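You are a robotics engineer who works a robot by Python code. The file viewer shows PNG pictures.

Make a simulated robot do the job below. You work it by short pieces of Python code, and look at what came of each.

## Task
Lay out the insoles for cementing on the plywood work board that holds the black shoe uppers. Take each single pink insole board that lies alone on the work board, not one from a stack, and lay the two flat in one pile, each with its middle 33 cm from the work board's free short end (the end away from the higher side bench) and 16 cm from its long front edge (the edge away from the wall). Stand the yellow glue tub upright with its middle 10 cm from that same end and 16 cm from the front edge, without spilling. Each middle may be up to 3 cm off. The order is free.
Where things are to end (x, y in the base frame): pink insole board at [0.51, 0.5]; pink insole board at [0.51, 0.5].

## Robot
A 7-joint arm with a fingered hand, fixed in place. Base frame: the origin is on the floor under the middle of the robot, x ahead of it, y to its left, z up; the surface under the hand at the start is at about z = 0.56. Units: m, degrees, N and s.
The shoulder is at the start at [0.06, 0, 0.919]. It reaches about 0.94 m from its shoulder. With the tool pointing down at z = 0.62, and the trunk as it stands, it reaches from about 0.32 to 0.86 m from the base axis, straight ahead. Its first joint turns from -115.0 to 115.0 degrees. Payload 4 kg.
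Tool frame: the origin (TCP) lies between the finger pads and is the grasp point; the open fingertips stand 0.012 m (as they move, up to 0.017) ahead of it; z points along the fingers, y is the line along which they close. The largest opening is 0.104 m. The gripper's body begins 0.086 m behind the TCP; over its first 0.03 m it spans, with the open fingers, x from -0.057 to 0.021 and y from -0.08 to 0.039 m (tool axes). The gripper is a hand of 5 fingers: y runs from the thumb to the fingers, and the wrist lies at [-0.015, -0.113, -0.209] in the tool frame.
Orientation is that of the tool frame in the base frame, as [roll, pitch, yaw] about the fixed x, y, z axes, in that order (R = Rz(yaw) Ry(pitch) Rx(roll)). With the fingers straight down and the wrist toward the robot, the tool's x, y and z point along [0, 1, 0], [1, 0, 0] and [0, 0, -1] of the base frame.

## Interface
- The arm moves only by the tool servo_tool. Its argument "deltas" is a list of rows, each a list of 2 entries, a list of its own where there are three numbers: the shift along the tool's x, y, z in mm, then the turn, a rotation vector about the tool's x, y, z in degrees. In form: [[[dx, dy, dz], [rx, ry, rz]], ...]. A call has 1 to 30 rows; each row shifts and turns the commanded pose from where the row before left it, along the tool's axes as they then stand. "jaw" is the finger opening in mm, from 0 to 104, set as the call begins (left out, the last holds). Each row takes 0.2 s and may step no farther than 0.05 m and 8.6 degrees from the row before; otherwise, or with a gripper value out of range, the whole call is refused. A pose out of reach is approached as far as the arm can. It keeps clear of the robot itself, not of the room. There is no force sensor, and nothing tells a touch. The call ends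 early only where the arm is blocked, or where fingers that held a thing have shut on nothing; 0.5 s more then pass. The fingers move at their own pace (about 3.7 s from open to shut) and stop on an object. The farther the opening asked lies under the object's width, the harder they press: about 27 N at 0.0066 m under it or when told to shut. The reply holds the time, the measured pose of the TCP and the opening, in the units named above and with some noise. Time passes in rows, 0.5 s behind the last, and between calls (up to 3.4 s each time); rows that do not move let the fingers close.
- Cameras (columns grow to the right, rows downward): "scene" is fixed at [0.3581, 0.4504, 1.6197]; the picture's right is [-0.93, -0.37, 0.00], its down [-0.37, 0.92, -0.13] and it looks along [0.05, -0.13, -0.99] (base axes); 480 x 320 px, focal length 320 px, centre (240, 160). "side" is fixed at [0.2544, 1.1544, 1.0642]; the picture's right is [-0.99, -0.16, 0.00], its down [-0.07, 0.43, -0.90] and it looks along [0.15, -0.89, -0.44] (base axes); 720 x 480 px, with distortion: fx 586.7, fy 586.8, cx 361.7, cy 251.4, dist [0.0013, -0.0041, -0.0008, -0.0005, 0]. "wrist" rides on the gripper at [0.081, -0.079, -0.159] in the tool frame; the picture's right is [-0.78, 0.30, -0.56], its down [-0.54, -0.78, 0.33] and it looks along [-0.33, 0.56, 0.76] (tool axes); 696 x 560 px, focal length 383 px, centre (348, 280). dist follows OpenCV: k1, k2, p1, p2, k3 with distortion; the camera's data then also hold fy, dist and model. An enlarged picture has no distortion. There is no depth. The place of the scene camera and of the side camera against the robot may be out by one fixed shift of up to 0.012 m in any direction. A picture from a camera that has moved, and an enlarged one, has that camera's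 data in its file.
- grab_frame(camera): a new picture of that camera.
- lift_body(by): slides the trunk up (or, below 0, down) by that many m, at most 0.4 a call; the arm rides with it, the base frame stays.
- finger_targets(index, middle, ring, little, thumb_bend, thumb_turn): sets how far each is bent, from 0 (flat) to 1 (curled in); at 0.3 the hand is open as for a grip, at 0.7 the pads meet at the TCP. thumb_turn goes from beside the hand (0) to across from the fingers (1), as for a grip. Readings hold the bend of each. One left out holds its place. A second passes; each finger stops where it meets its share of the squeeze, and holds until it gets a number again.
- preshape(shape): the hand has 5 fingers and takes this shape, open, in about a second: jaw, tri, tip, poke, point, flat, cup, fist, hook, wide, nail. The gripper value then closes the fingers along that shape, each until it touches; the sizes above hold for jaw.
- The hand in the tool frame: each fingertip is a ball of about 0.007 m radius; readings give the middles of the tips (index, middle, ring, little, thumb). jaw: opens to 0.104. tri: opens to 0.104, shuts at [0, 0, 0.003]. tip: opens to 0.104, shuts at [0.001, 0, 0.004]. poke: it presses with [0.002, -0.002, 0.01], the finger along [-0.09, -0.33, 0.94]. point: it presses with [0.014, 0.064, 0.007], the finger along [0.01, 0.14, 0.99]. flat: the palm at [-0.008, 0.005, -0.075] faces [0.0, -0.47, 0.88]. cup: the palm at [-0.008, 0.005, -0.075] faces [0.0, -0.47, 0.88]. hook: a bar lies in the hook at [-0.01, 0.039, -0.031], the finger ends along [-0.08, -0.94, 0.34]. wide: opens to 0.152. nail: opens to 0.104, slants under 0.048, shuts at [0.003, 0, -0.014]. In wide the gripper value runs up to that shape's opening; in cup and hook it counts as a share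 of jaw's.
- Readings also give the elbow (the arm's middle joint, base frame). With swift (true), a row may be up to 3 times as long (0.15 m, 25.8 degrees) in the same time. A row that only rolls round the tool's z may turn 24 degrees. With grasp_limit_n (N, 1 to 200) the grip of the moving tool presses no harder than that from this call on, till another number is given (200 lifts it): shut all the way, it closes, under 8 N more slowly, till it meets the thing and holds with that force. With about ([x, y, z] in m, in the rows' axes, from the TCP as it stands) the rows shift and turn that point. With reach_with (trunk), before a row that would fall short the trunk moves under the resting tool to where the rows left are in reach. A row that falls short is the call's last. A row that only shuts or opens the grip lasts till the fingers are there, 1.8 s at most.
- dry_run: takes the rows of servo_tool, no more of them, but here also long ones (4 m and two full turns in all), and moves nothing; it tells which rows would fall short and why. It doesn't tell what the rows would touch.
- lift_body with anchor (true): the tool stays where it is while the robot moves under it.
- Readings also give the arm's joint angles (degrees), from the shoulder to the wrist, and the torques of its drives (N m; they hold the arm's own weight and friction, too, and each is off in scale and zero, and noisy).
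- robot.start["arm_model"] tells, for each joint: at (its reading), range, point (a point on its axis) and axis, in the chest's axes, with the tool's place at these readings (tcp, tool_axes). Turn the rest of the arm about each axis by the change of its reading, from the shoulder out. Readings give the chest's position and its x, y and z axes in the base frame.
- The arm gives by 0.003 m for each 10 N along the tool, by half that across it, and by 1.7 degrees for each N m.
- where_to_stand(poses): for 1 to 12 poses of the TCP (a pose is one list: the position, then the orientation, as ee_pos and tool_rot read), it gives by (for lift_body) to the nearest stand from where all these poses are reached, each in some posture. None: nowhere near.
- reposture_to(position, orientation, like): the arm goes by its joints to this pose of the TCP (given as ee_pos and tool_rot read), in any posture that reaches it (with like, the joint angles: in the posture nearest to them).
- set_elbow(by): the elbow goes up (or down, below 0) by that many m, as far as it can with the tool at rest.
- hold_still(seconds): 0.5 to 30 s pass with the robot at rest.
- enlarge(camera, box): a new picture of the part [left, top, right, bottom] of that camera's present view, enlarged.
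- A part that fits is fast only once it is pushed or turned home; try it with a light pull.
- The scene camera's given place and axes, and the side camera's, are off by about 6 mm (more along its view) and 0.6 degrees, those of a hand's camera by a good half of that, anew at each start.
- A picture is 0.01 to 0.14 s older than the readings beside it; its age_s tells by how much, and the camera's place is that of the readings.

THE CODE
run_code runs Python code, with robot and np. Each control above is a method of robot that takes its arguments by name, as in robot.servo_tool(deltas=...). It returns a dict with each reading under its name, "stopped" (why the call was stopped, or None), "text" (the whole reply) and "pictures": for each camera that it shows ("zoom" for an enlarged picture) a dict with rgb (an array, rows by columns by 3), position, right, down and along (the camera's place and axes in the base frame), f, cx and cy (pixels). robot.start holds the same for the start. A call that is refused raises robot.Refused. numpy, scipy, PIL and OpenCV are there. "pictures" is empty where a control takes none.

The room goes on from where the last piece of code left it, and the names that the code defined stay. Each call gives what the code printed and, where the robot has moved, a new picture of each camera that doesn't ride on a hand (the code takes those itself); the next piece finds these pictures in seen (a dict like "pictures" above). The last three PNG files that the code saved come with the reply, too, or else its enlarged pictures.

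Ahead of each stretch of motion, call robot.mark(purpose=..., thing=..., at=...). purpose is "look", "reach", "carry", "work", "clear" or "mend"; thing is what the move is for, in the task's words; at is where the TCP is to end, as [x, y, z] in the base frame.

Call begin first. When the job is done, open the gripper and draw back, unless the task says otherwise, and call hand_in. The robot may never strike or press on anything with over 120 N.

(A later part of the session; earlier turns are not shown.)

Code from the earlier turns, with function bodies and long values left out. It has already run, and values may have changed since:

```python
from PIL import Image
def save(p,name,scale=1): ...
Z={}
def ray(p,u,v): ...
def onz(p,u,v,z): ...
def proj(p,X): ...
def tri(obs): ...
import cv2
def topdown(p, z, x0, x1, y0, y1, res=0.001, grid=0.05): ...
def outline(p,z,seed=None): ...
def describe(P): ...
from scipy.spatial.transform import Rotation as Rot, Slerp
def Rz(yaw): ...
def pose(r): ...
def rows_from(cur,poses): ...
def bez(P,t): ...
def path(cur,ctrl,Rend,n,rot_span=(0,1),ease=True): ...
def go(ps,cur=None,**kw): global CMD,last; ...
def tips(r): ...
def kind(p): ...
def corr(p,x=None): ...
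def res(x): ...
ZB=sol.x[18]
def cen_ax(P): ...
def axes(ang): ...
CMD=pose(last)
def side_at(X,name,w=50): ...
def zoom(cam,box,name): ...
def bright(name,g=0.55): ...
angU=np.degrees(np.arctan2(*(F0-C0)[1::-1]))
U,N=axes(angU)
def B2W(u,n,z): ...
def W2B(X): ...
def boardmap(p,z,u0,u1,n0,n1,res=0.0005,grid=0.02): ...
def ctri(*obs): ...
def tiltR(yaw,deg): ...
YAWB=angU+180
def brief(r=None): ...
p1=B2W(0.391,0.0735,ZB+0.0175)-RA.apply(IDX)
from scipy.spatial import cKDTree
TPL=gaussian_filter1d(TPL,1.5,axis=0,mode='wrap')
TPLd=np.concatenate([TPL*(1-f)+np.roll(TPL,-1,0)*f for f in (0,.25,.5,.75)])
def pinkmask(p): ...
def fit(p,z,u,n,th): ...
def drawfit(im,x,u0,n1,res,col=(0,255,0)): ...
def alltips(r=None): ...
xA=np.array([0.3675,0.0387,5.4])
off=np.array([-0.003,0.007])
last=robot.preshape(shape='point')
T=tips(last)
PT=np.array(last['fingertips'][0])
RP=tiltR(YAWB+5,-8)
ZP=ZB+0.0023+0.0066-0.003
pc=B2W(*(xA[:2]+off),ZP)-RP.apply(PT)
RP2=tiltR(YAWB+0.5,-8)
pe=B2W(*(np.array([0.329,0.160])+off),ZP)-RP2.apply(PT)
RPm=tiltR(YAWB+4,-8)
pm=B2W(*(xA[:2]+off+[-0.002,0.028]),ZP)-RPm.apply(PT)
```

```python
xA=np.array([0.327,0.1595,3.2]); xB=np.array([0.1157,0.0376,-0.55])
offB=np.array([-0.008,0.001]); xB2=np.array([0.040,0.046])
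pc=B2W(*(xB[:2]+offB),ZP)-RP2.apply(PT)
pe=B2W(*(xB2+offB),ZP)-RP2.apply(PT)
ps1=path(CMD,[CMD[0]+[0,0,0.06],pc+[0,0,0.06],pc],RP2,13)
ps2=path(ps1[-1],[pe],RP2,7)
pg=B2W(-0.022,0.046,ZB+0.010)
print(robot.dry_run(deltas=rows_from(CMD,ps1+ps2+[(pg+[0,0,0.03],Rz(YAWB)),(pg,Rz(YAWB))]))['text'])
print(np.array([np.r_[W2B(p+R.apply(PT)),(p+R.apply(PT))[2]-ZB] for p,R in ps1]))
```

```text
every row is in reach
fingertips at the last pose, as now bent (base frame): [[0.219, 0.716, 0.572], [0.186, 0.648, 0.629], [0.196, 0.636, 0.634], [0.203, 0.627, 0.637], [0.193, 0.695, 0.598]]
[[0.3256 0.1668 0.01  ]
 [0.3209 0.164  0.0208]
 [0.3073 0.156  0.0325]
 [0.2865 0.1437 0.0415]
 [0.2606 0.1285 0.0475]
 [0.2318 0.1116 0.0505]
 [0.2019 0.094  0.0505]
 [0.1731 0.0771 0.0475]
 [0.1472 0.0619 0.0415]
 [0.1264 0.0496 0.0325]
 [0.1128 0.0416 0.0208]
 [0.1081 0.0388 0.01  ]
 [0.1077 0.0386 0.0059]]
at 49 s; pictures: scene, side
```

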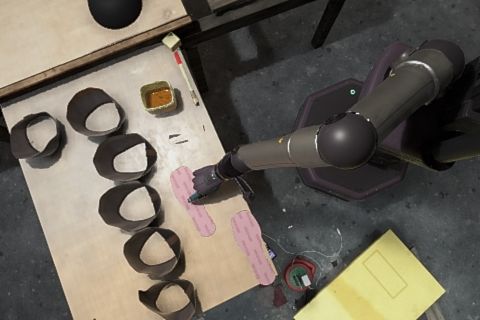

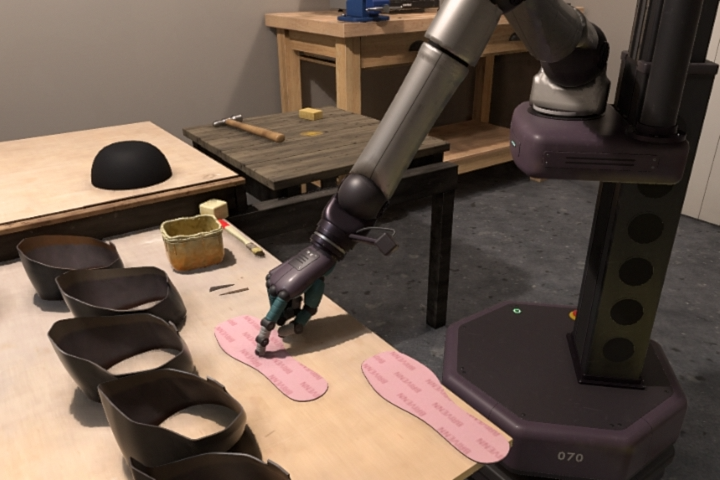

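```python
robot.mark(purpose='reach',thing='pink insole board',at=pc.round(4).tolist())
go(ps1); alltips()
T=tips(last)[0]
assert np.linalg.norm(W2B(T)-(xB[:2]+offB))<0.006 and last['stopped'] is None
robot.mark(purpose='work',thing='pink insole board',at=pe.round(4).tolist())
go(ps2); alltips()
zoom('side',[360,350,600,480],'s19'); zoom('scene',[200,210,320,320],'c19'); w19=robot.grab_frame(camera='wrist')['pictures']['wrist']; save(w19,'w19.png')
Image.fromarray(np.vstack([drawfit(boardmap(p,ZB+0.0023,-0.14,0.20,-0.03,0.12,res=0.0004),np.r_[xB2,-0.55],-0.14,0.12,0.0004) for p in [Z['s19'],Z['c19'],w19]])).save('m4.png')
```

```text
t: 52.2
ee_pos: [0.236, 0.5093, 0.5586]
tool_rot: [171.3, 0.1, 135.9]
opening: 0.0001
shape: point
bend: [0.28, 1.0, 1.0, 1.0, 1.0, 0.87]
fingertips: [[0.0148, 0.0639, -0.0008], [-0.01, -0.0068, -0.058], [-0.0253, -0.0086, -0.0631], [-0.0364, -0.0099, -0.0671], [0.0175, 0.0313, -0.0265]]
joint angles: [-103.9, 68.6, -31.6, 102.5, 18.5, -19.1, 34.3]
joint torques: [0.77, -12.07, -4.56, -2.74, 0.19, -0.42, -0.16]
elbow: [-0.0189, 0.3176, 1.0457]
joints allow a turn about the tool's z of: [0.0, -260.0]
trunk travel left (down, up): [-0.499, 0.491]
chest position: [0.0001, 0.0024, 0.9187]
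chest axes: [[1.0, 0.0, 0.0001], [0.0, 1.0, -0.0023], [-0.0001, 0.0023, 1.0]]
stopped None err mm [-0.674  -0.4938  2.212 ]
[[ 0.1057  0.0374  0.0092]
 [ 0.1314 -0.0408  0.0551]
 [ 0.1034  0.0013  0.0297]] open 0.0001 tq [0.77, -12.07, -4.56, -2.74, 0.19, -0.42, -0.16]
t: 55.3
ee_pos: [0.188, 0.5696, 0.5575]
tool_rot: [171.5, -0.2, 135.8]
opening: 0.0959
shape: point
bend: [0.3, 1.0, 1.0, 1.0, 1.0, 0.87]
fingertips: [[0.016, 0.0617, 0.0002], [-0.01, -0.0068, -0.058], [-0.0253, -0.0086, -0.0631], [-0.0364, -0.0099, -0.0671], [0.0175, 0.0313, -0.0265]]
joint angles: [-87.7, 64.3, -3.4, 92.1, 63.4, -28.1, -27.5]
joint torques: [0.6, -12.77, 0.16, -3.69, -0.28, -0.27, -0.11]
elbow: [0.0726, 0.3155, 1.0703]
joints allow a turn about the tool's z of: [310.0, -220.0]
trunk travel left (down, up): [-0.499, 0.491]
chest position: [0.0003, 0.0025, 0.9182]
chest axes: [[1.0, 0.0, -0.0001], [0.0, 1.0, -0.0024], [0.0001, 0.0024, 1.0]]
stopped None err mm [-0.9524  0.4454  1.112 ]
[[ 0.0281  0.0443  0.0067]
 [ 0.0551 -0.0317  0.054 ]
 [ 0.0271  0.0103  0.0286]] open 0.0959 tq [0.6, -12.77, 0.16, -3.69, -0.28, -0.27, -0.11]
at 55 s; pictures: scene, side, c19.png, w19.png, m4.png
```

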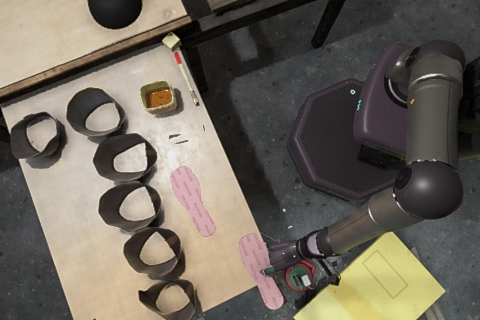

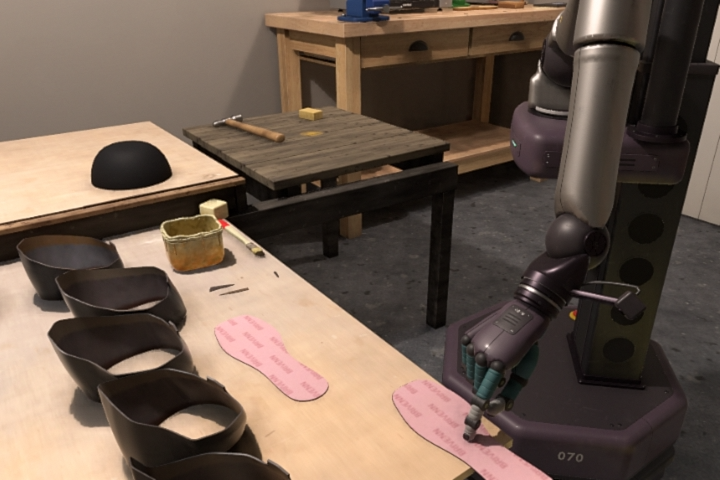

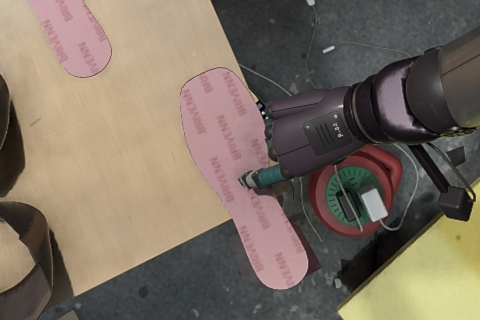

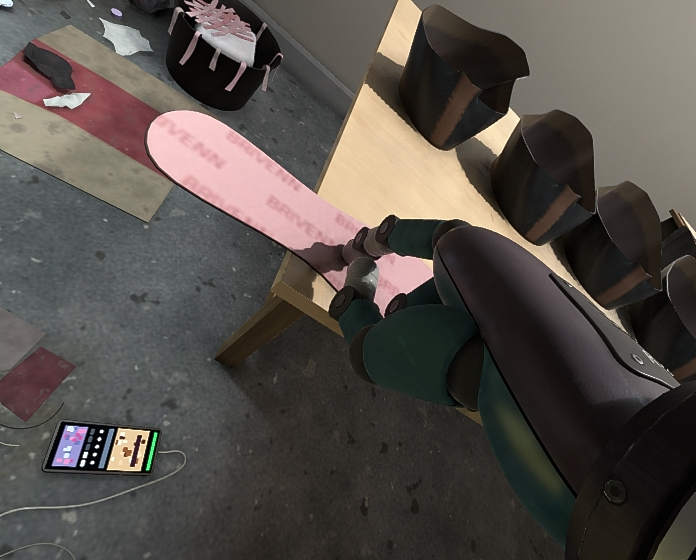

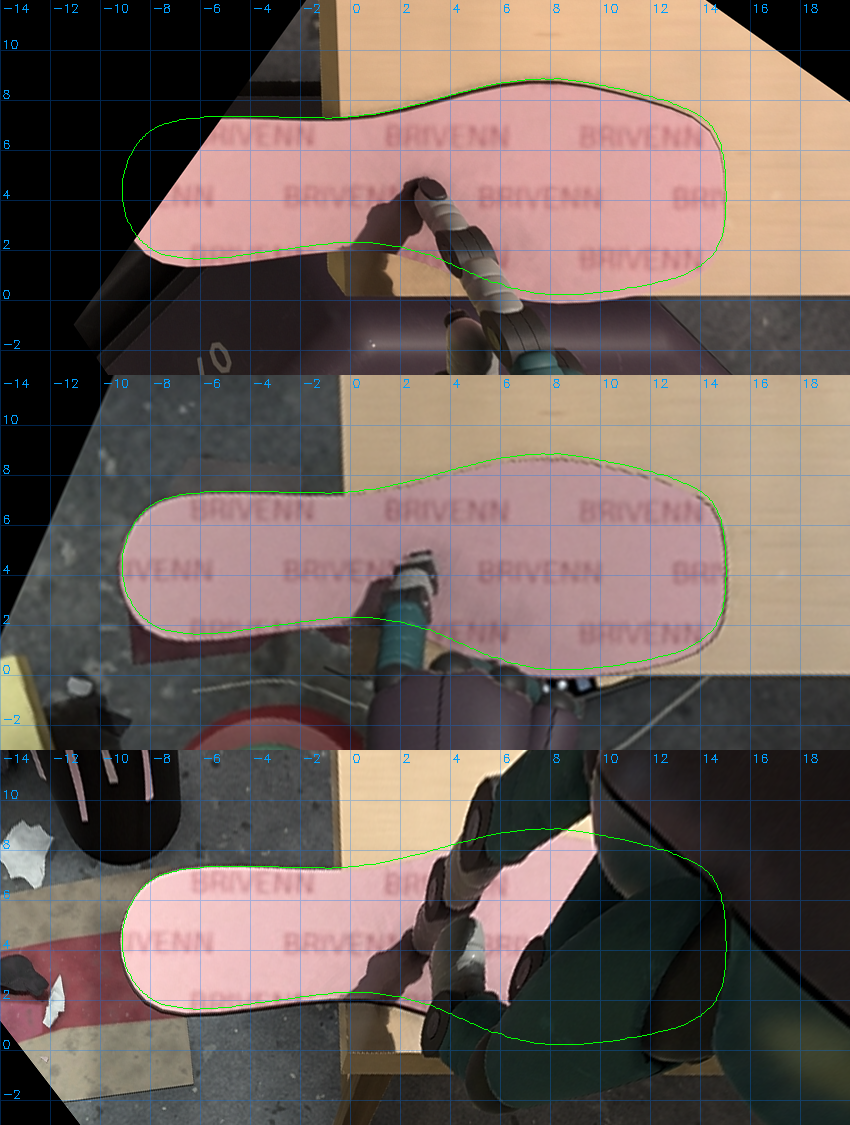

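```python
xB=np.array([0.040,0.0445,-0.9])
RB=Rz(YAWB-0.9)
pg=B2W(-0.026,0.045,ZB+0.010)
robot.mark(purpose='reach',thing='pink insole board',at=pg.round(4).tolist())
go(path(CMD,[CMD[0]+[0,0,0.04],CMD[0]+[0,0,0.05],pg+[0,0,0.04]],RB,8,(0.25,1)))
last=robot.preshape(shape='tri'); alltips()
go(path(CMD,[pg+[0,0,0.015]],RB,6),jaw=70); alltips()
zoom('scene',[200,210,320,320],'c20'); w20=robot.grab_frame(camera='wrist')['pictures']['wrist']; save(w20,'w20.png')
def dots(im,u0,n1,res):
    for t in W2B(tips(last)[[0,1,4]]): cv2.circle(im,(int((t[0]-u0)/res),int((n1-t[1])/res)),int(0.007/res),(255,0,0),1)
    return im
Image.fromarray(np.vstack([dots(drawfit(boardmap(p,ZB+0.0023,-0.14,0.20,-0.03,0.12,res=0.0004),xB,-0.14,0.12,0.0004),-0.14,0.12,0.0004) for p in [Z['c20'],w20]])).save('m4.png')
```

```text
t: 57.4
ee_pos: [0.1799, 0.6626, 0.6096]
tool_rot: [179.6, 0.0, 134.6]
opening: 0.0
shape: point
bend: [0.29, 1.0, 1.0, 1.0, 1.0, 0.87]
fingertips: [[0.0145, 0.0631, 0.0005], [-0.01, -0.0068, -0.058], [-0.0253, -0.0086, -0.0631], [-0.0364, -0.0099, -0.0671], [0.0175, 0.0313, -0.0265]]
joint angles: [-79.8, 65.9, 9.2, 68.4, 111.4, -32.0, -87.0]
joint torques: [0.93, -15.5, 1.66, -7.51, -0.32, 0.0, -0.08]
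elbow: [0.1184, 0.3136, 1.0619]
joints allow a turn about the tool's z of: [60.0, -50.0]
trunk travel left (down, up): [-0.499, 0.491]
chest position: [0.0, 0.0034, 0.9184]
chest axes: [[1.0, 0.0, -0.0003], [0.0, 1.0, -0.0029], [0.0003, 0.0029, 1.0]]
stopped None err mm [-1.3829 -0.5517 -0.1912]
[[-0.0345  0.1029  0.0466]
 [-0.0173  0.0993  0.046 ]
 [-0.0298 -0.0076  0.0454]] open 0.0976 tq [0.74, -15.25, 1.36, -7.28, -0.47, -0.04, -0.07]
t: 60.0
ee_pos: [0.1807, 0.6627, 0.5857]
tool_rot: [179.5, -0.1, 134.6]
opening: 0.0695
shape: tri
bend: [0.43, 0.43, 0.95, 0.96, 0.43, 0.99]
fingertips: [[0.0073, 0.0423, 0.004], [-0.0087, 0.0411, 0.0046], [-0.0246, -0.0069, -0.0551], [-0.0355, -0.0085, -0.0623], [-0.0001, -0.0423, 0.003]]
joint angles: [-80.4, 68.9, 8.3, 67.0, 109.5, -30.8, -84.3]
joint torques: [0.13, -15.55, 0.7, -7.58, -0.5, 0.01, -0.12]
elbow: [0.1184, 0.3189, 1.0449]
joints allow a turn about the tool's z of: [60.0, -40.0]
trunk travel left (down, up): [-0.499, 0.491]
chest position: [0.0, 0.0034, 0.9184]
chest axes: [[1.0, 0.0, -0.0003], [0.0, 1.0, -0.0029], [0.0003, 0.0029, 1.0]]
stopped None err mm [-0.5829 -0.4517  0.9088]
[[-0.033   0.0867  0.0223]
 [-0.017   0.0853  0.0217]
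 [-0.0264  0.002   0.0225]] open 0.0695 tq [0.13, -15.55, 0.7, -7.58, -0.5, 0.01, -0.12]
at 60 s; pictures: scene, side, c20.png, w20.png, m4.png
```

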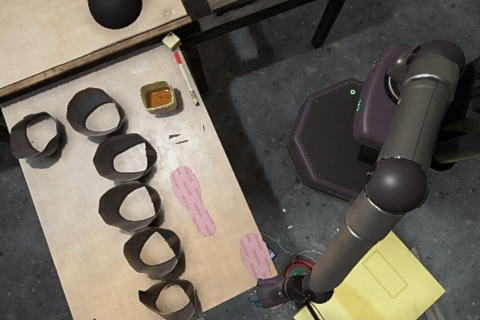

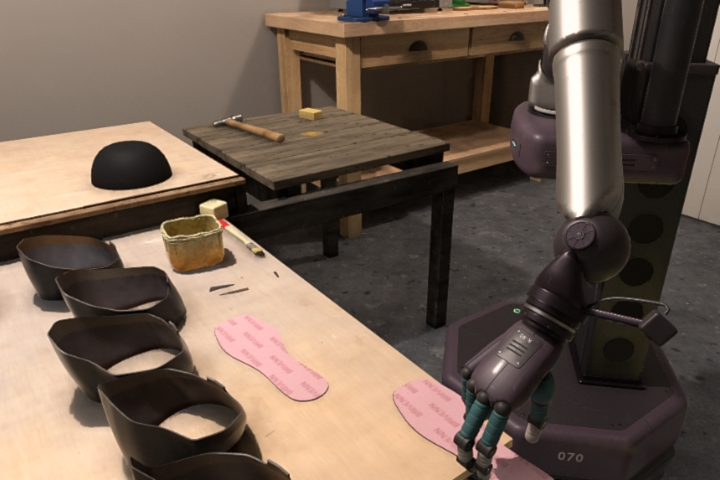

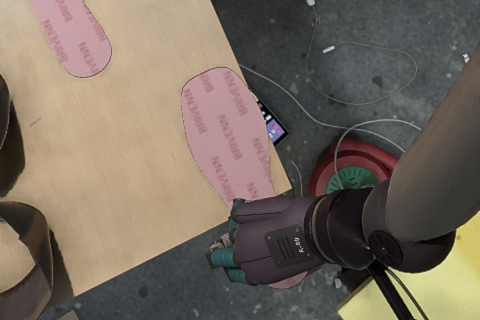

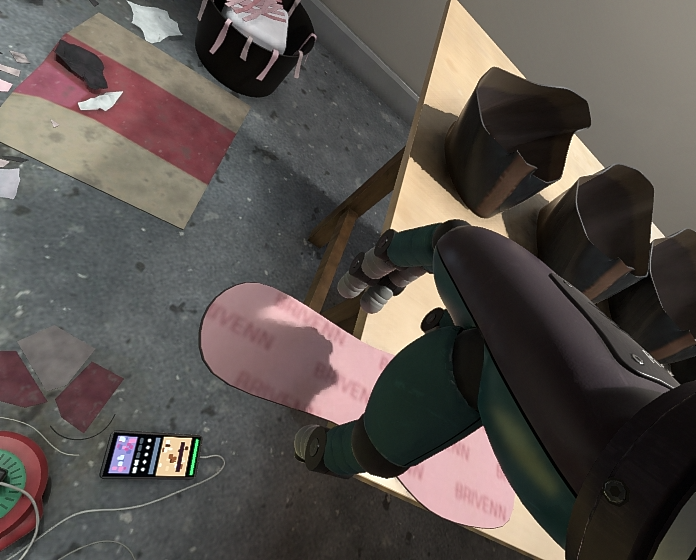

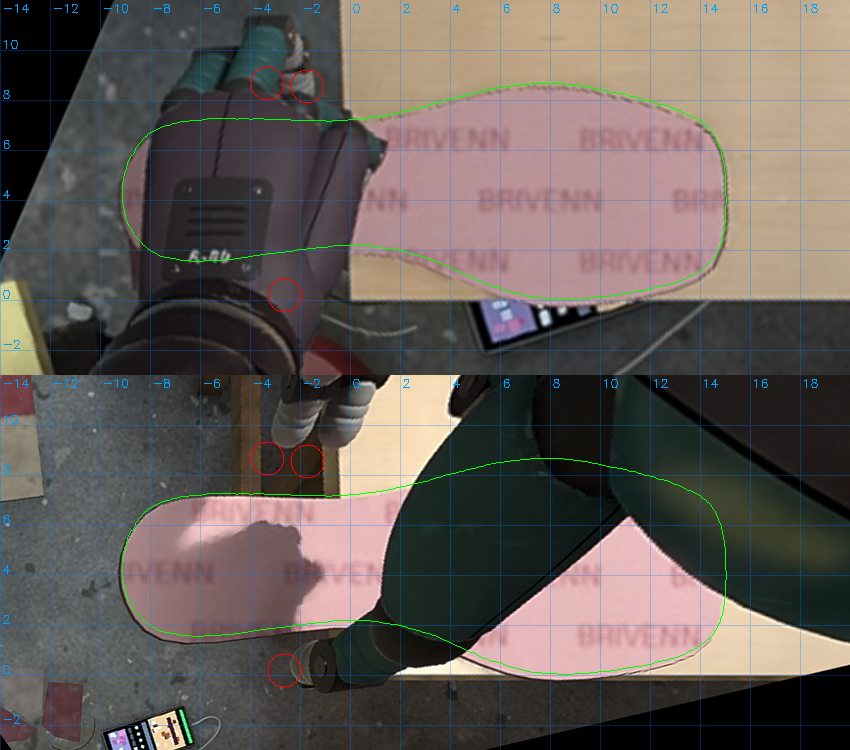

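```python
pg=B2W(-0.026,0.0455,ZB+0.0050)
robot.mark(purpose='reach',thing='pink insole board',at=pg.round(4).tolist())
go(path(CMD,[pg],RB,5)); alltips()
zoom('wrist',[280,260,440,480],'w21a'); bright('w21a',0.7)
T=tips(last); assert abs(T[0,2]-ZB-0.0022)<0.0015
go([CMD]*3,jaw=40,grasp_limit_n=12); alltips()
zoom('wrist',[280,260,440,480],'w21'); bright('w21',0.7); zoom('side',[420,390,560,480],'s21'); bright('s21',0.7)
```

```text
t: 61.3
ee_pos: [0.1816, 0.6639, 0.5657]
tool_rot: [179.5, -0.1, 134.6]
opening: 0.0695
shape: tri
bend: [0.43, 0.43, 0.95, 0.96, 0.43, 0.99]
fingertips: [[0.0073, 0.0423, 0.004], [-0.0087, 0.0411, 0.0046], [-0.0246, -0.0069, -0.0551], [-0.0355, -0.0085, -0.0623], [-0.0001, -0.0423, 0.003]]
joint angles: [-80.8, 71.5, 7.7, 65.4, 108.2, -30.1, -82.6]
joint torques: [0.24, -15.55, 0.78, -6.94, -0.42, 0.03, 0.0]
elbow: [0.1124, 0.3267, 1.0297]
joints allow a turn about the tool's z of: [60.0, -40.0]
trunk travel left (down, up): [-0.499, 0.491]
chest position: [0.0, 0.0034, 0.9184]
chest axes: [[1.0, 0.0, -0.0003], [0.0, 1.0, -0.0029], [0.0003, 0.0029, 1.0]]
stopped None err mm [-0.0357  0.3939  0.9088]
[[-0.0332  0.0882  0.0023]
 [-0.0172  0.0868  0.0017]
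 [-0.0266  0.0035  0.0025]] open 0.0695 tq [0.24, -15.55, 0.78, -6.94, -0.42, 0.03, 0.0]
t: 62.8
ee_pos: [0.1805, 0.6632, 0.5652]
tool_rot: [179.5, -0.1, 134.6]
opening: 0.0527
shape: tri
bend: [0.5, 0.5, 1.0, 1.0, 0.49, 1.0]
fingertips: [[0.0082, 0.0329, 0.0035], [-0.0078, 0.0331, 0.0033], [-0.0251, -0.0065, -0.0623], [-0.0363, -0.0074, -0.0676], [-0.0005, -0.0355, 0.0028]]
joint angles: [-80.7, 71.6, 7.7, 65.4, 108.2, -30.0, -82.6]
joint torques: [0.66, -16.23, 0.44, -7.15, -0.45, -0.09, -0.09]
elbow: [0.1124, 0.3267, 1.0297]
joints allow a turn about the tool's z of: [60.0, -40.0]
trunk travel left (down, up): [-0.499, 0.491]
chest position: [0.0, 0.0034, 0.9184]
chest axes: [[1.0, 0.0, -0.0003], [0.0, 1.0, -0.0029], [0.0003, 0.0029, 1.0]]
stopped None err mm [-1.1357 -0.3061  0.4088]
[[-0.0345  0.0775  0.0022]
 [-0.0185  0.0775  0.0024]
 [-0.0264  0.009   0.0023]] open 0.0527 tq [0.66, -16.23, 0.44, -7.15, -0.45, -0.09, -0.09]
at 63 s; pictures: scene, side, w21a.png, w21.png, s21.png
```

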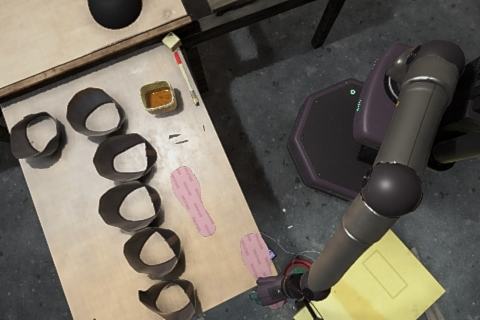

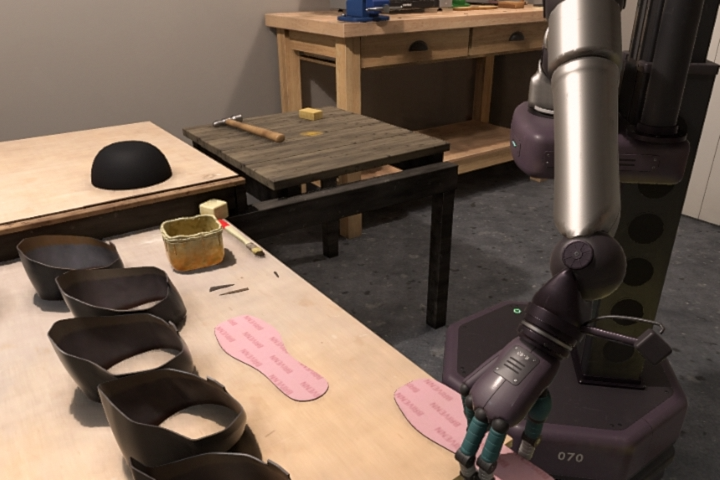

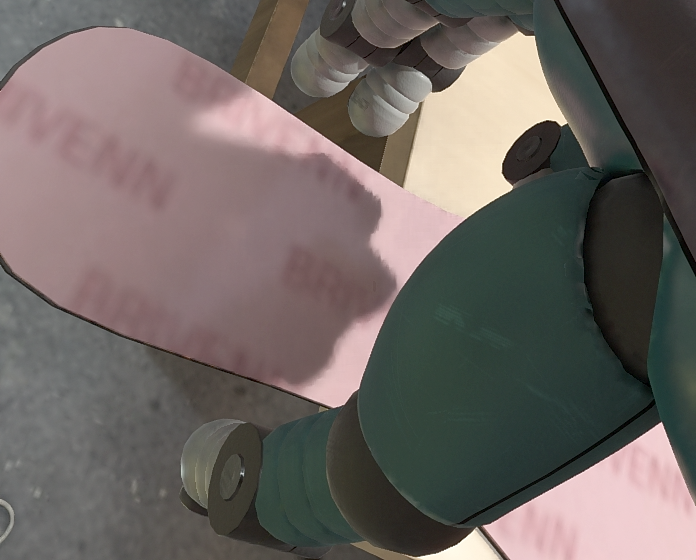

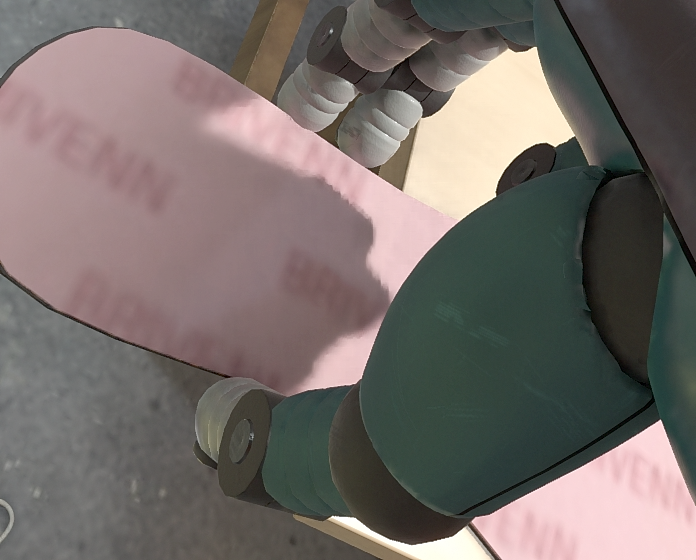

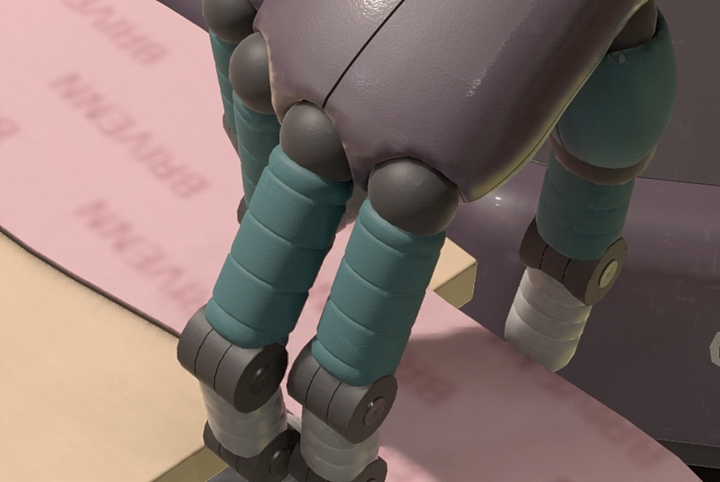

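```python
rg=last; pgm,Rgm=pose(rg)
rel=Rgm.inv().apply(B2W(xB[0],0.0430,ZB+0.0023)-pgm); print('centroid in tool',rel)
RPl=Rz(YAWB+3.2)
pl=B2W(xA[0],xA[1],0)-RPl.apply(rel); pl[2]=ZB+0.016
pmid=B2W(0.03,0.065,ZB+0.042)
ps1=path(CMD,[CMD[0]+[0,0,0.025],CMD[0]+[0,0,0.036],pmid],RB,9)
ps2=path(ps1[-1],[pl+[0,0,0.034],pl+[0,0,0.016]],RPl,14)
print(robot.dry_run(deltas=rows_from(CMD,ps1+ps2+[(pl,RPl)]))['text'])
robot.mark(purpose='carry',thing='pink insole board',at=pl.round(4).tolist())
go(ps1); alltips()
zoom('wrist',[280,260,440,480],'w22'); bright('w22',0.7); zoom('side',[310,310,540,470],'s22')
```

```text
centroid in tool [-0.0666 -0.0009  0.003 ]
every row is in reach
fingertips at the last pose, as now bent (base frame): [[0.479, 0.57, 0.573], [0.491, 0.559, 0.573], [0.477, 0.518, 0.639], [0.485, 0.51, 0.644], [0.44, 0.514, 0.573]]
t: 64.1
ee_pos: [0.1929, 0.6574, 0.5966]
tool_rot: [179.4, -0.2, 134.6]
opening: 0.039
shape: tri
bend: [0.55, 0.55, 0.97, 0.98, 0.55, 1.0]
fingertips: [[0.0093, 0.0274, 0.0042], [-0.0087, 0.0264, 0.0042], [-0.0249, -0.0069, -0.058], [-0.036, -0.0077, -0.0656], [-0.0006, -0.0283, 0.0032]]
joint angles: [-79.3, 67.1, 7.7, 68.8, 110.0, -29.8, -85.3]
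joint torques: [0.3, -16.28, 1.84, -6.99, -0.36, 0.02, -0.1]
elbow: [0.1189, 0.3174, 1.0519]
joints allow a turn about the tool's z of: [70.0, -40.0]
trunk travel left (down, up): [-0.498, 0.492]
chest position: [0.0001, 0.0033, 0.918]
chest axes: [[1.0, 0.0, -0.0004], [0.0, 1.0, -0.0028], [0.0004, 0.0028, 1.0]]
stopped in row 5: the held thing left the tool; the commanded pose is now the measured one
stopped stopped in row 5: the held thing left the tool; the commanded pose is now the measured one err mm [-42.18    19.5836  -5.1912]
[[-0.0228  0.0766  0.0329]
 [-0.0048  0.0755  0.0329]
 [-0.0134  0.0209  0.0333]] open 0.039 tq [0.3, -16.28, 1.84, -6.99, -0.36, 0.02, -0.1]
at 64 s; pictures: scene, side, w22.png, s22.png
```

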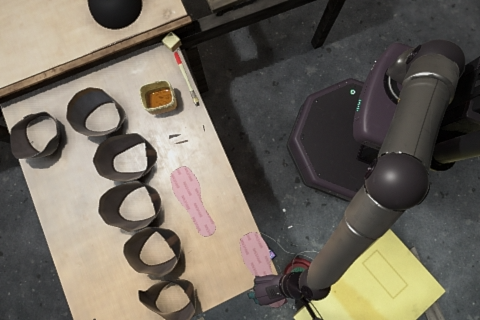

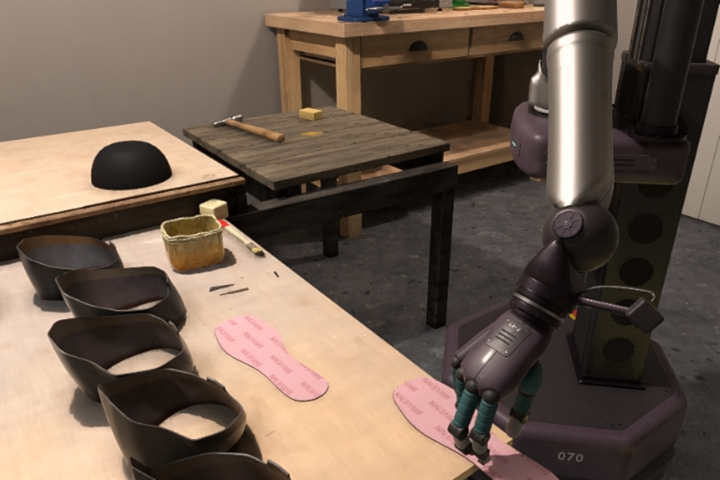

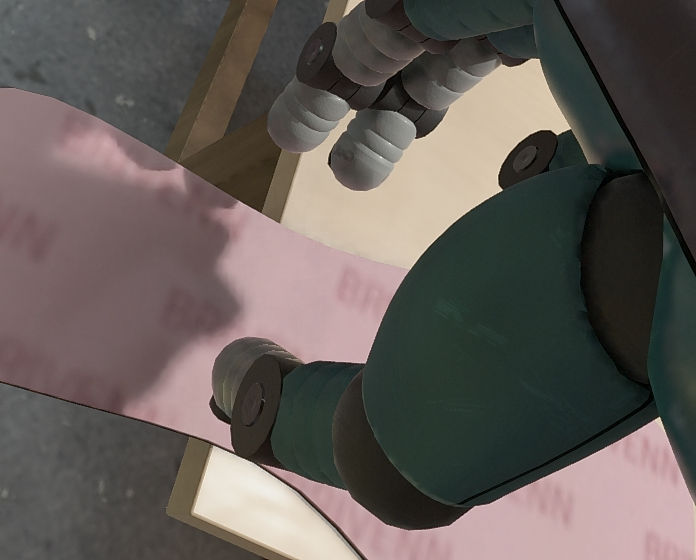

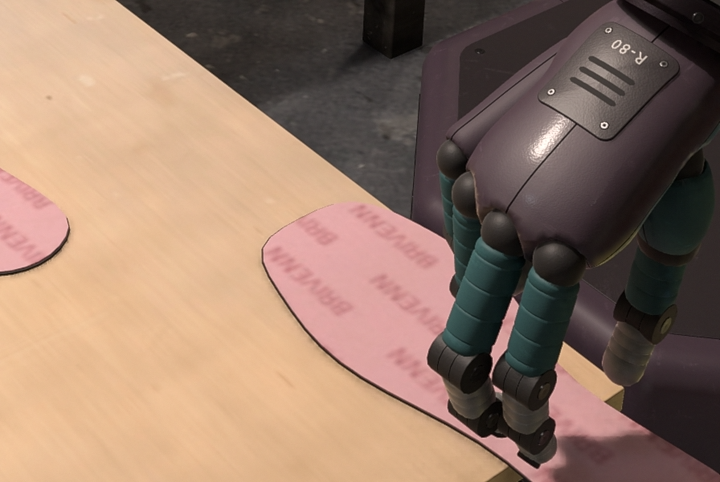

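```python
CMD=pose(last)
Tg=tips(rg)
def ann(name,T,out,g=0.7):
    p=Z[name]; q=corr(p); im=np.ascontiguousarray(((np.asarray(p['rgb'])/255.)**g*255).astype(np.uint8))
    for t,r in zip(T,[0.0066,0.0066,0.0075]):
        d=t-q['position']; d/=np.linalg.norm(d); e1=np.cross(d,[0,0,1]); e1/=np.linalg.norm(e1); e2=np.cross(d,e1)
        a=np.linspace(0,2*np.pi,40)[:,None]; cv2.polylines(im,[proj(q,t+r*(np.cos(a)*e1+np.sin(a)*e2)).round().astype(np.int32)],True,(255,0,0),1)
    a,b=axes(xB[2]); P=np.array([B2W(*(xB[:2]+[0,-0.0015]+s*a+t*b),ZB+0.0023) for s,t in TPL]); cv2.polylines(im,[proj(q,P).round().astype(np.int32)],True,(0,255,0),1)
    Image.fromarray(im).save(out)
zoom('scene',[200,210,320,320],'c22'); w22=robot.grab_frame(camera='wrist')['pictures']['wrist']
Image.fromarray(np.vstack([drawfit(boardmap(p,ZB+0.0023,-0.14,0.20,-0.03,0.12,res=0.0004),xB,-0.14,0.12,0.0004) for p in [Z['c22'],w22]])).save('m4.png')
ann('w21',Tg[[0,1,4]],'a1.png'); ann('s21',Tg[[0,1,4]],'a2.png')
```

```text
at 64 s; pictures: m4.png, a1.png, a2.png
```

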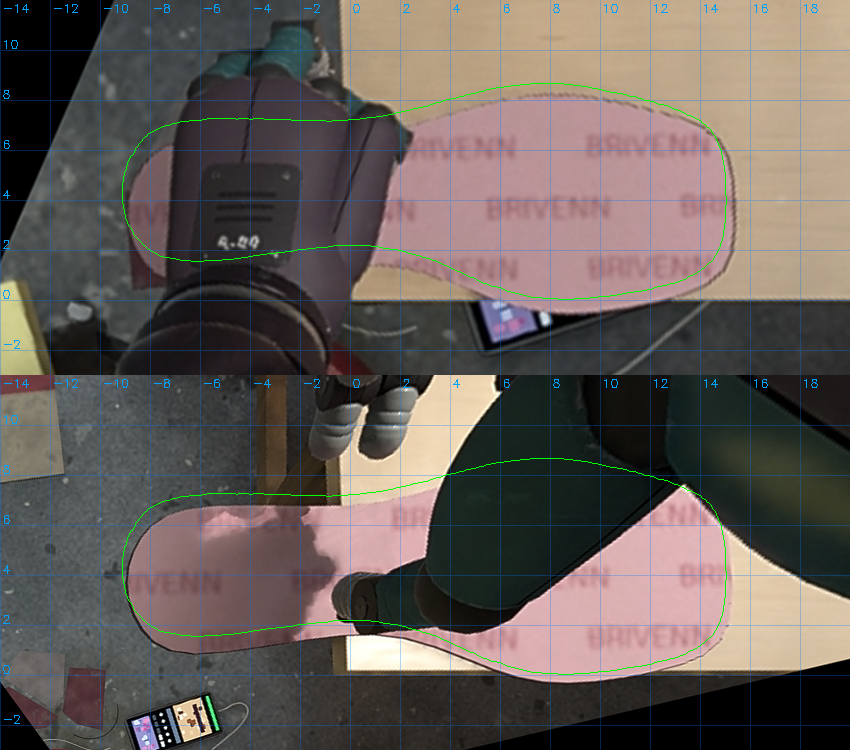

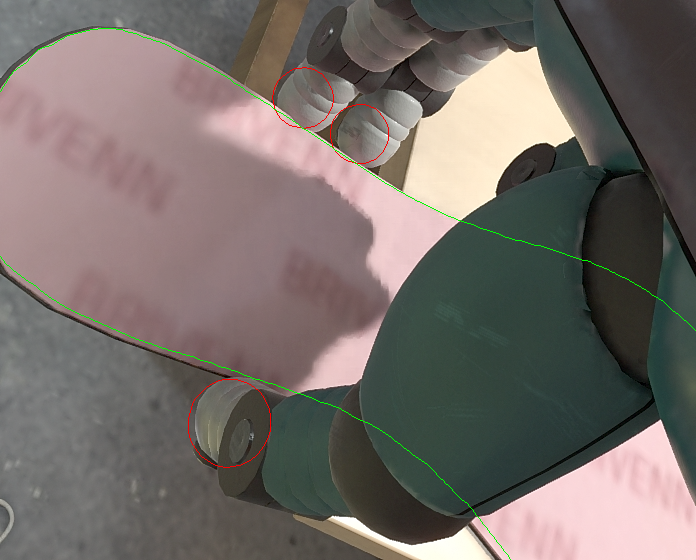

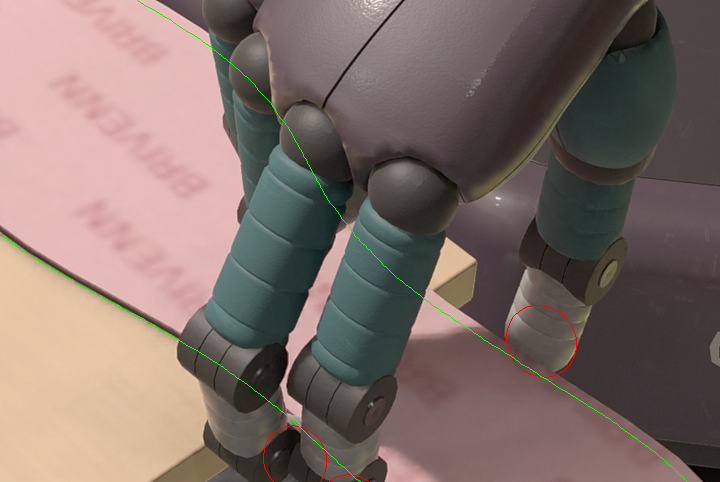

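```python
xB=np.array([0.0425,0.0395,0.3])
RB=tiltR(YAWB+0.3,-3.5)
pg=B2W(-0.0255,0.0405,ZB-0.0055)-RB.apply([0,0,0.0035])
robot.mark(purpose='mend',thing='pink insole board',at=pg.round(4).tolist())
go(path(CMD,[pg+[0,0,0.036],pg+[0,0,0.024]],RB,5),jaw=70); alltips()
T=W2B(tips(last)); assert T[0,1]>0.079 and T[1,1]>0.078 and T[4,1]<0.002 and T[1,0]<-0.014
go(path(CMD,[pg],RB,5)); alltips()
zoom('wrist',[280,260,440,480],'w23a'); bright('w23a',0.7); zoom('side',[420,390,560,480],'s23a'); bright('s23a',0.7)
```

```text
t: 65.7
ee_pos: [0.1782, 0.6595, 0.5807]
tool_rot: [176.7, -0.1, 135.4]
opening: 0.0673
shape: tri
bend: [0.43, 0.43, 0.95, 0.96, 0.45, 0.99]
fingertips: [[0.0087, 0.042, 0.0036], [-0.0092, 0.0417, 0.0038], [-0.0251, -0.0066, -0.0547], [-0.0371, -0.0078, -0.0618], [0.0003, -0.0436, 0.0029]]
joint angles: [-83.9, 68.6, 3.2, 69.8, 104.4, -27.8, -75.7]
joint torques: [-0.66, -15.39, -0.22, -6.17, -0.5, -0.03, -0.14]
elbow: [0.0944, 0.3223, 1.0451]
joints allow a turn about the tool's z of: [70.0, -120.0]
trunk travel left (down, up): [-0.498, 0.492]
chest position: [-0.0001, 0.0033, 0.918]
chest axes: [[1.0, 0.0, -0.0002], [0.0, 1.0, -0.0029], [0.0002, 0.0029, 1.0]]
stopped None err mm [-0.1125  0.0424 -1.0847]
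[[-0.0345  0.0823  0.0197]
 [-0.0166  0.0821  0.0195]
 [-0.0257 -0.0031  0.0155]] open 0.0673 tq [-0.66, -15.39, -0.22, -6.17, -0.5, -0.03, -0.14]
t: 66.9
ee_pos: [0.1783, 0.6588, 0.5568]
tool_rot: [176.7, 0.0, 135.3]
opening: 0.0673
shape: tri
bend: [0.43, 0.43, 0.95, 0.96, 0.45, 0.99]
fingertips: [[0.0087, 0.042, 0.0036], [-0.0092, 0.0417, 0.0038], [-0.0251, -0.0066, -0.0547], [-0.0371, -0.0078, -0.0618], [0.0003, -0.0436, 0.0029]]
joint angles: [-84.5, 71.8, 2.4, 67.9, 102.8, -27.2, -73.1]
joint torques: [-0.09, -15.53, -0.47, -7.18, -0.43, -0.08, -0.07]
elbow: [0.0928, 0.3321, 1.0287]
joints allow a turn about the tool's z of: [60.0, -120.0]
trunk travel left (down, up): [-0.498, 0.492]
chest position: [-0.0001, 0.0034, 0.918]
chest axes: [[1.0, 0.0, -0.0002], [0.0, 1.0, -0.0029], [0.0002, 0.0029, 1.0]]
stopped None err mm [-0.0125 -0.6576 -0.9847]
[[-0.0339  0.0819 -0.0042]
 [-0.016   0.0817 -0.0044]
 [-0.0252 -0.0036 -0.0084]] open 0.0673 tq [-0.09, -15.53, -0.47, -7.18, -0.43, -0.08, -0.07]
at 67 s; pictures: scene, side, w23a.png, s23a.png
```

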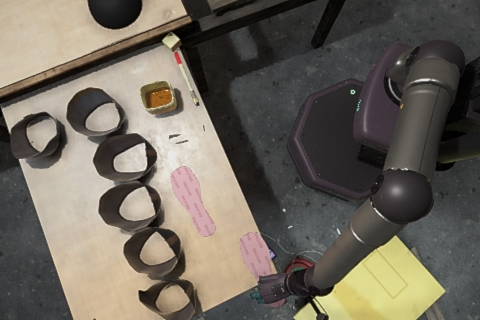

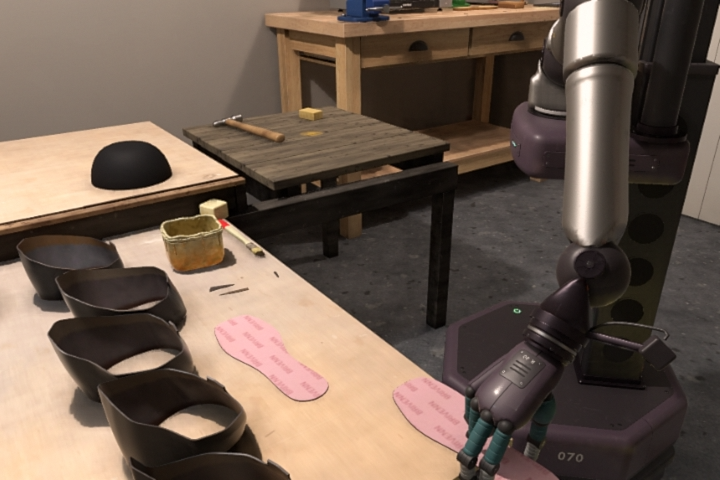

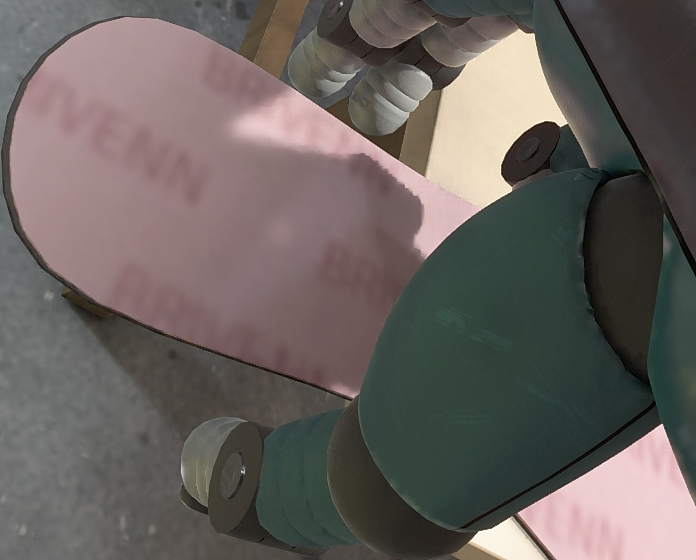

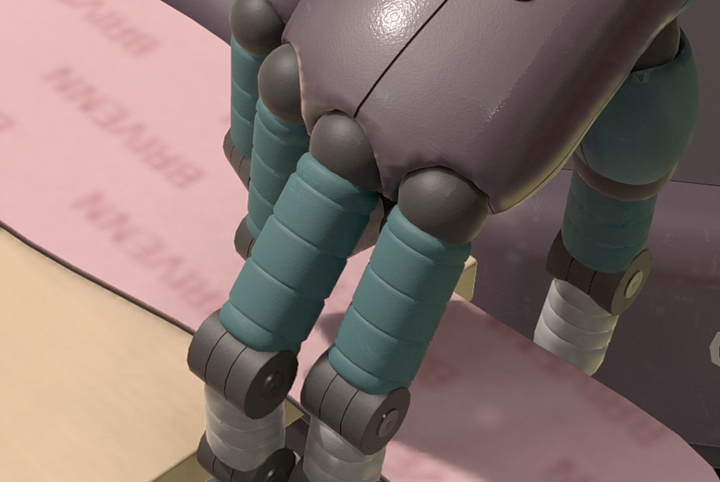

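```python
go([CMD],jaw=38,grasp_limit_n=6); alltips(); rg=last
zoom('wrist',[280,260,440,480],'w23'); bright('w23',0.7)
assert 0.046<last['opening']<0.0575
p1=pg+np.r_[N*0.012,0.026]
robot.mark(purpose='carry',thing='pink insole board',at=pl.round(4).tolist())
go(path(CMD,[p1],RB,5)); alltips()
zoom('wrist',[280,260,440,480],'w24'); bright('w24',0.7); zoom('side',[360,350,560,480],'s24')
```

```text
t: 68.2
ee_pos: [0.1784, 0.6603, 0.5546]
tool_rot: [176.7, -0.1, 135.4]
opening: 0.0447
shape: tri
bend: [0.53, 0.55, 0.99, 1.0, 0.53, 1.0]
fingertips: [[0.0091, 0.0293, 0.0035], [-0.0097, 0.0268, 0.003], [-0.0248, -0.0072, -0.0609], [-0.0362, -0.007, -0.0669], [-0.0001, -0.0278, 0.0014]]
joint angles: [-84.5, 71.9, 2.3, 67.8, 102.6, -27.1, -73.0]
joint torques: [0.46, -16.28, 0.29, -6.98, -0.37, -0.29, -0.13]
elbow: [0.0928, 0.3321, 1.0287]
joints allow a turn about the tool's z of: [60.0, -120.0]
trunk travel left (down, up): [-0.498, 0.492]
chest position: [-0.0001, 0.0034, 0.918]
chest axes: [[1.0, 0.0, -0.0002], [0.0, 1.0, -0.0029], [0.0002, 0.0029, 1.0]]
stopped None err mm [ 0.0875  0.8424 -3.1847]
[[-0.0353  0.0704 -0.007 ]
 [-0.0165  0.0679 -0.0067]
 [-0.0258  0.0133 -0.0082]] open 0.0447 tq [0.46, -16.28, 0.29, -6.98, -0.37, -0.29, -0.13]
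Traceback (most recent call last):
  File "code44", line 4, in <module>
    assert 0.046<last['opening']<0.0575
           ^^^^^^^^^^^^^^^^^^^^^^^^^^^^
AssertionError
at 68 s; pictures: scene, side, w23.png
```

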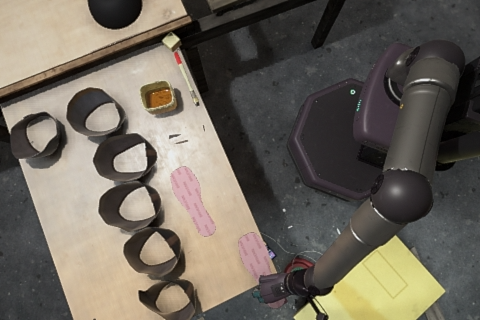

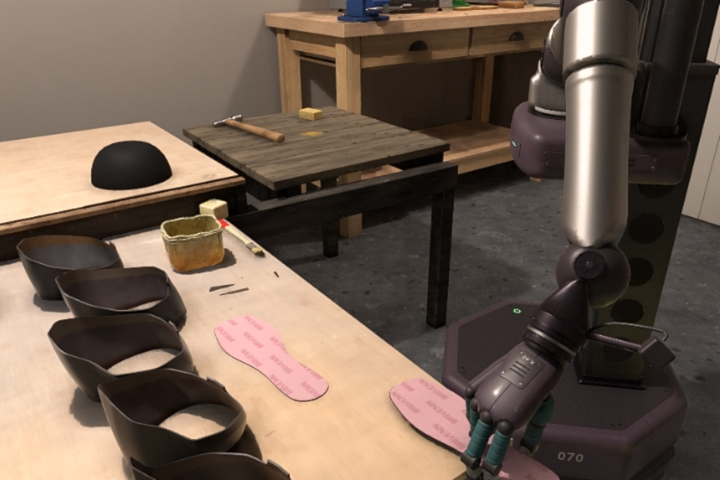

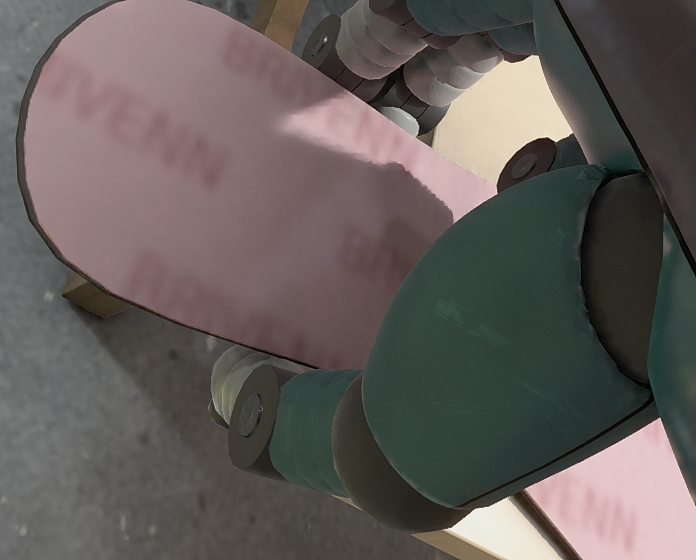

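```python
zoom('side',[370,360,580,480],'s24'); bright('s24',0.8); w24=robot.grab_frame(camera='wrist')['pictures']['wrist']; Z['w24']=w24; zoom('scene',[215,220,315,320],'c24')
def edgepts(p,minarea=200):
    im=cv2.GaussianBlur(np.asarray(p['rgb']).astype(np.float32),(0,0),0.9)+1
    R,G,B=im[...,0],im[...,1],im[...,2]
    m=((B/G>0.95)&(R/G>1.13)&(R>85)&(R/B>1.08)).astype(np.uint8); m=cv2.morphologyEx(m,cv2.MORPH_OPEN,np.ones((3,3),np.uint8))
    cs,_=cv2.findContours(m,cv2.RETR_EXTERNAL,cv2.CHAIN_APPROX_NONE)
    return np.concatenate([k[:,0,:] for k in cs if cv2.contourArea(k)>minarea])+0.5
def plate(x,T=None):
    T=TPLd if T is None else T
    R=Rot.from_euler('xyz',[x[3],x[4],x[5]+angU],degrees=True)
    return B2W(x[0]/1000,x[1]/1000,ZB+x[2]/1000)+R.apply(np.c_[T,np.zeros(len(T))])
def fit3(names,x0,scales=(5,2,0.8)):
    E=[edgepts(Z[n])[::2] for n in names]; Q=[corr(Z[n]) for n in names]
    def f(x):
        P=plate(x); out=[]
        for e,q in zip(E,Q):
            dep=(P.mean(0)-q['position'])@q['along']
            out.append(cKDTree(proj(q,P)).query(e)[0]/q['f']*dep*1000)
        return np.concatenate(out)
    from scipy.optimize import minimize
    x=np.array(x0,float)
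    for s in scales:
        x=minimize(lambda x:-np.exp(-(f(x)/s)**2/2).sum(),x,method='Powell',options=dict(xtol=0.02,ftol=1e-4,direc=np.eye(6)*0.3)).x
    print('u n z roll pitch yaw',x,'inl',(f(x)<1).sum()); return x
def show3(names,x,g=0.8):
    for n in names:
        p=Z[n]; im=np.ascontiguousarray(((np.asarray(p['rgb'])/255.)**g*255).astype(np.uint8))
        cv2.polylines(im,[proj(corr(p),plate(x,TPL)).round().astype(np.int32)],True,(0,255,0),1); Image.fromarray(im).save(n+'.png')
x3=fit3(['s24','w24','c24'],[46,43,10,12,0,0.5]); show3(['s24','w24','c24'],x3)
P=plate(x3,TPL); k=abs(W2B(P)[:,0]+0.026)<0.0006; print(np.c_[W2B(P[k]),P[k,2]-ZB],'lowest',P[:,2].min()-ZB)
```

```text
u n z roll pitch yaw [42.2488 42.0981  6.4448  3.5136  1.1834  1.473 ] inl 719
[[-0.026   0.067   0.0095]
 [-0.026   0.0139  0.0062]] lowest 0.002366589685606213
at 68 s; pictures: s24.png, w24.png, c24.png
```

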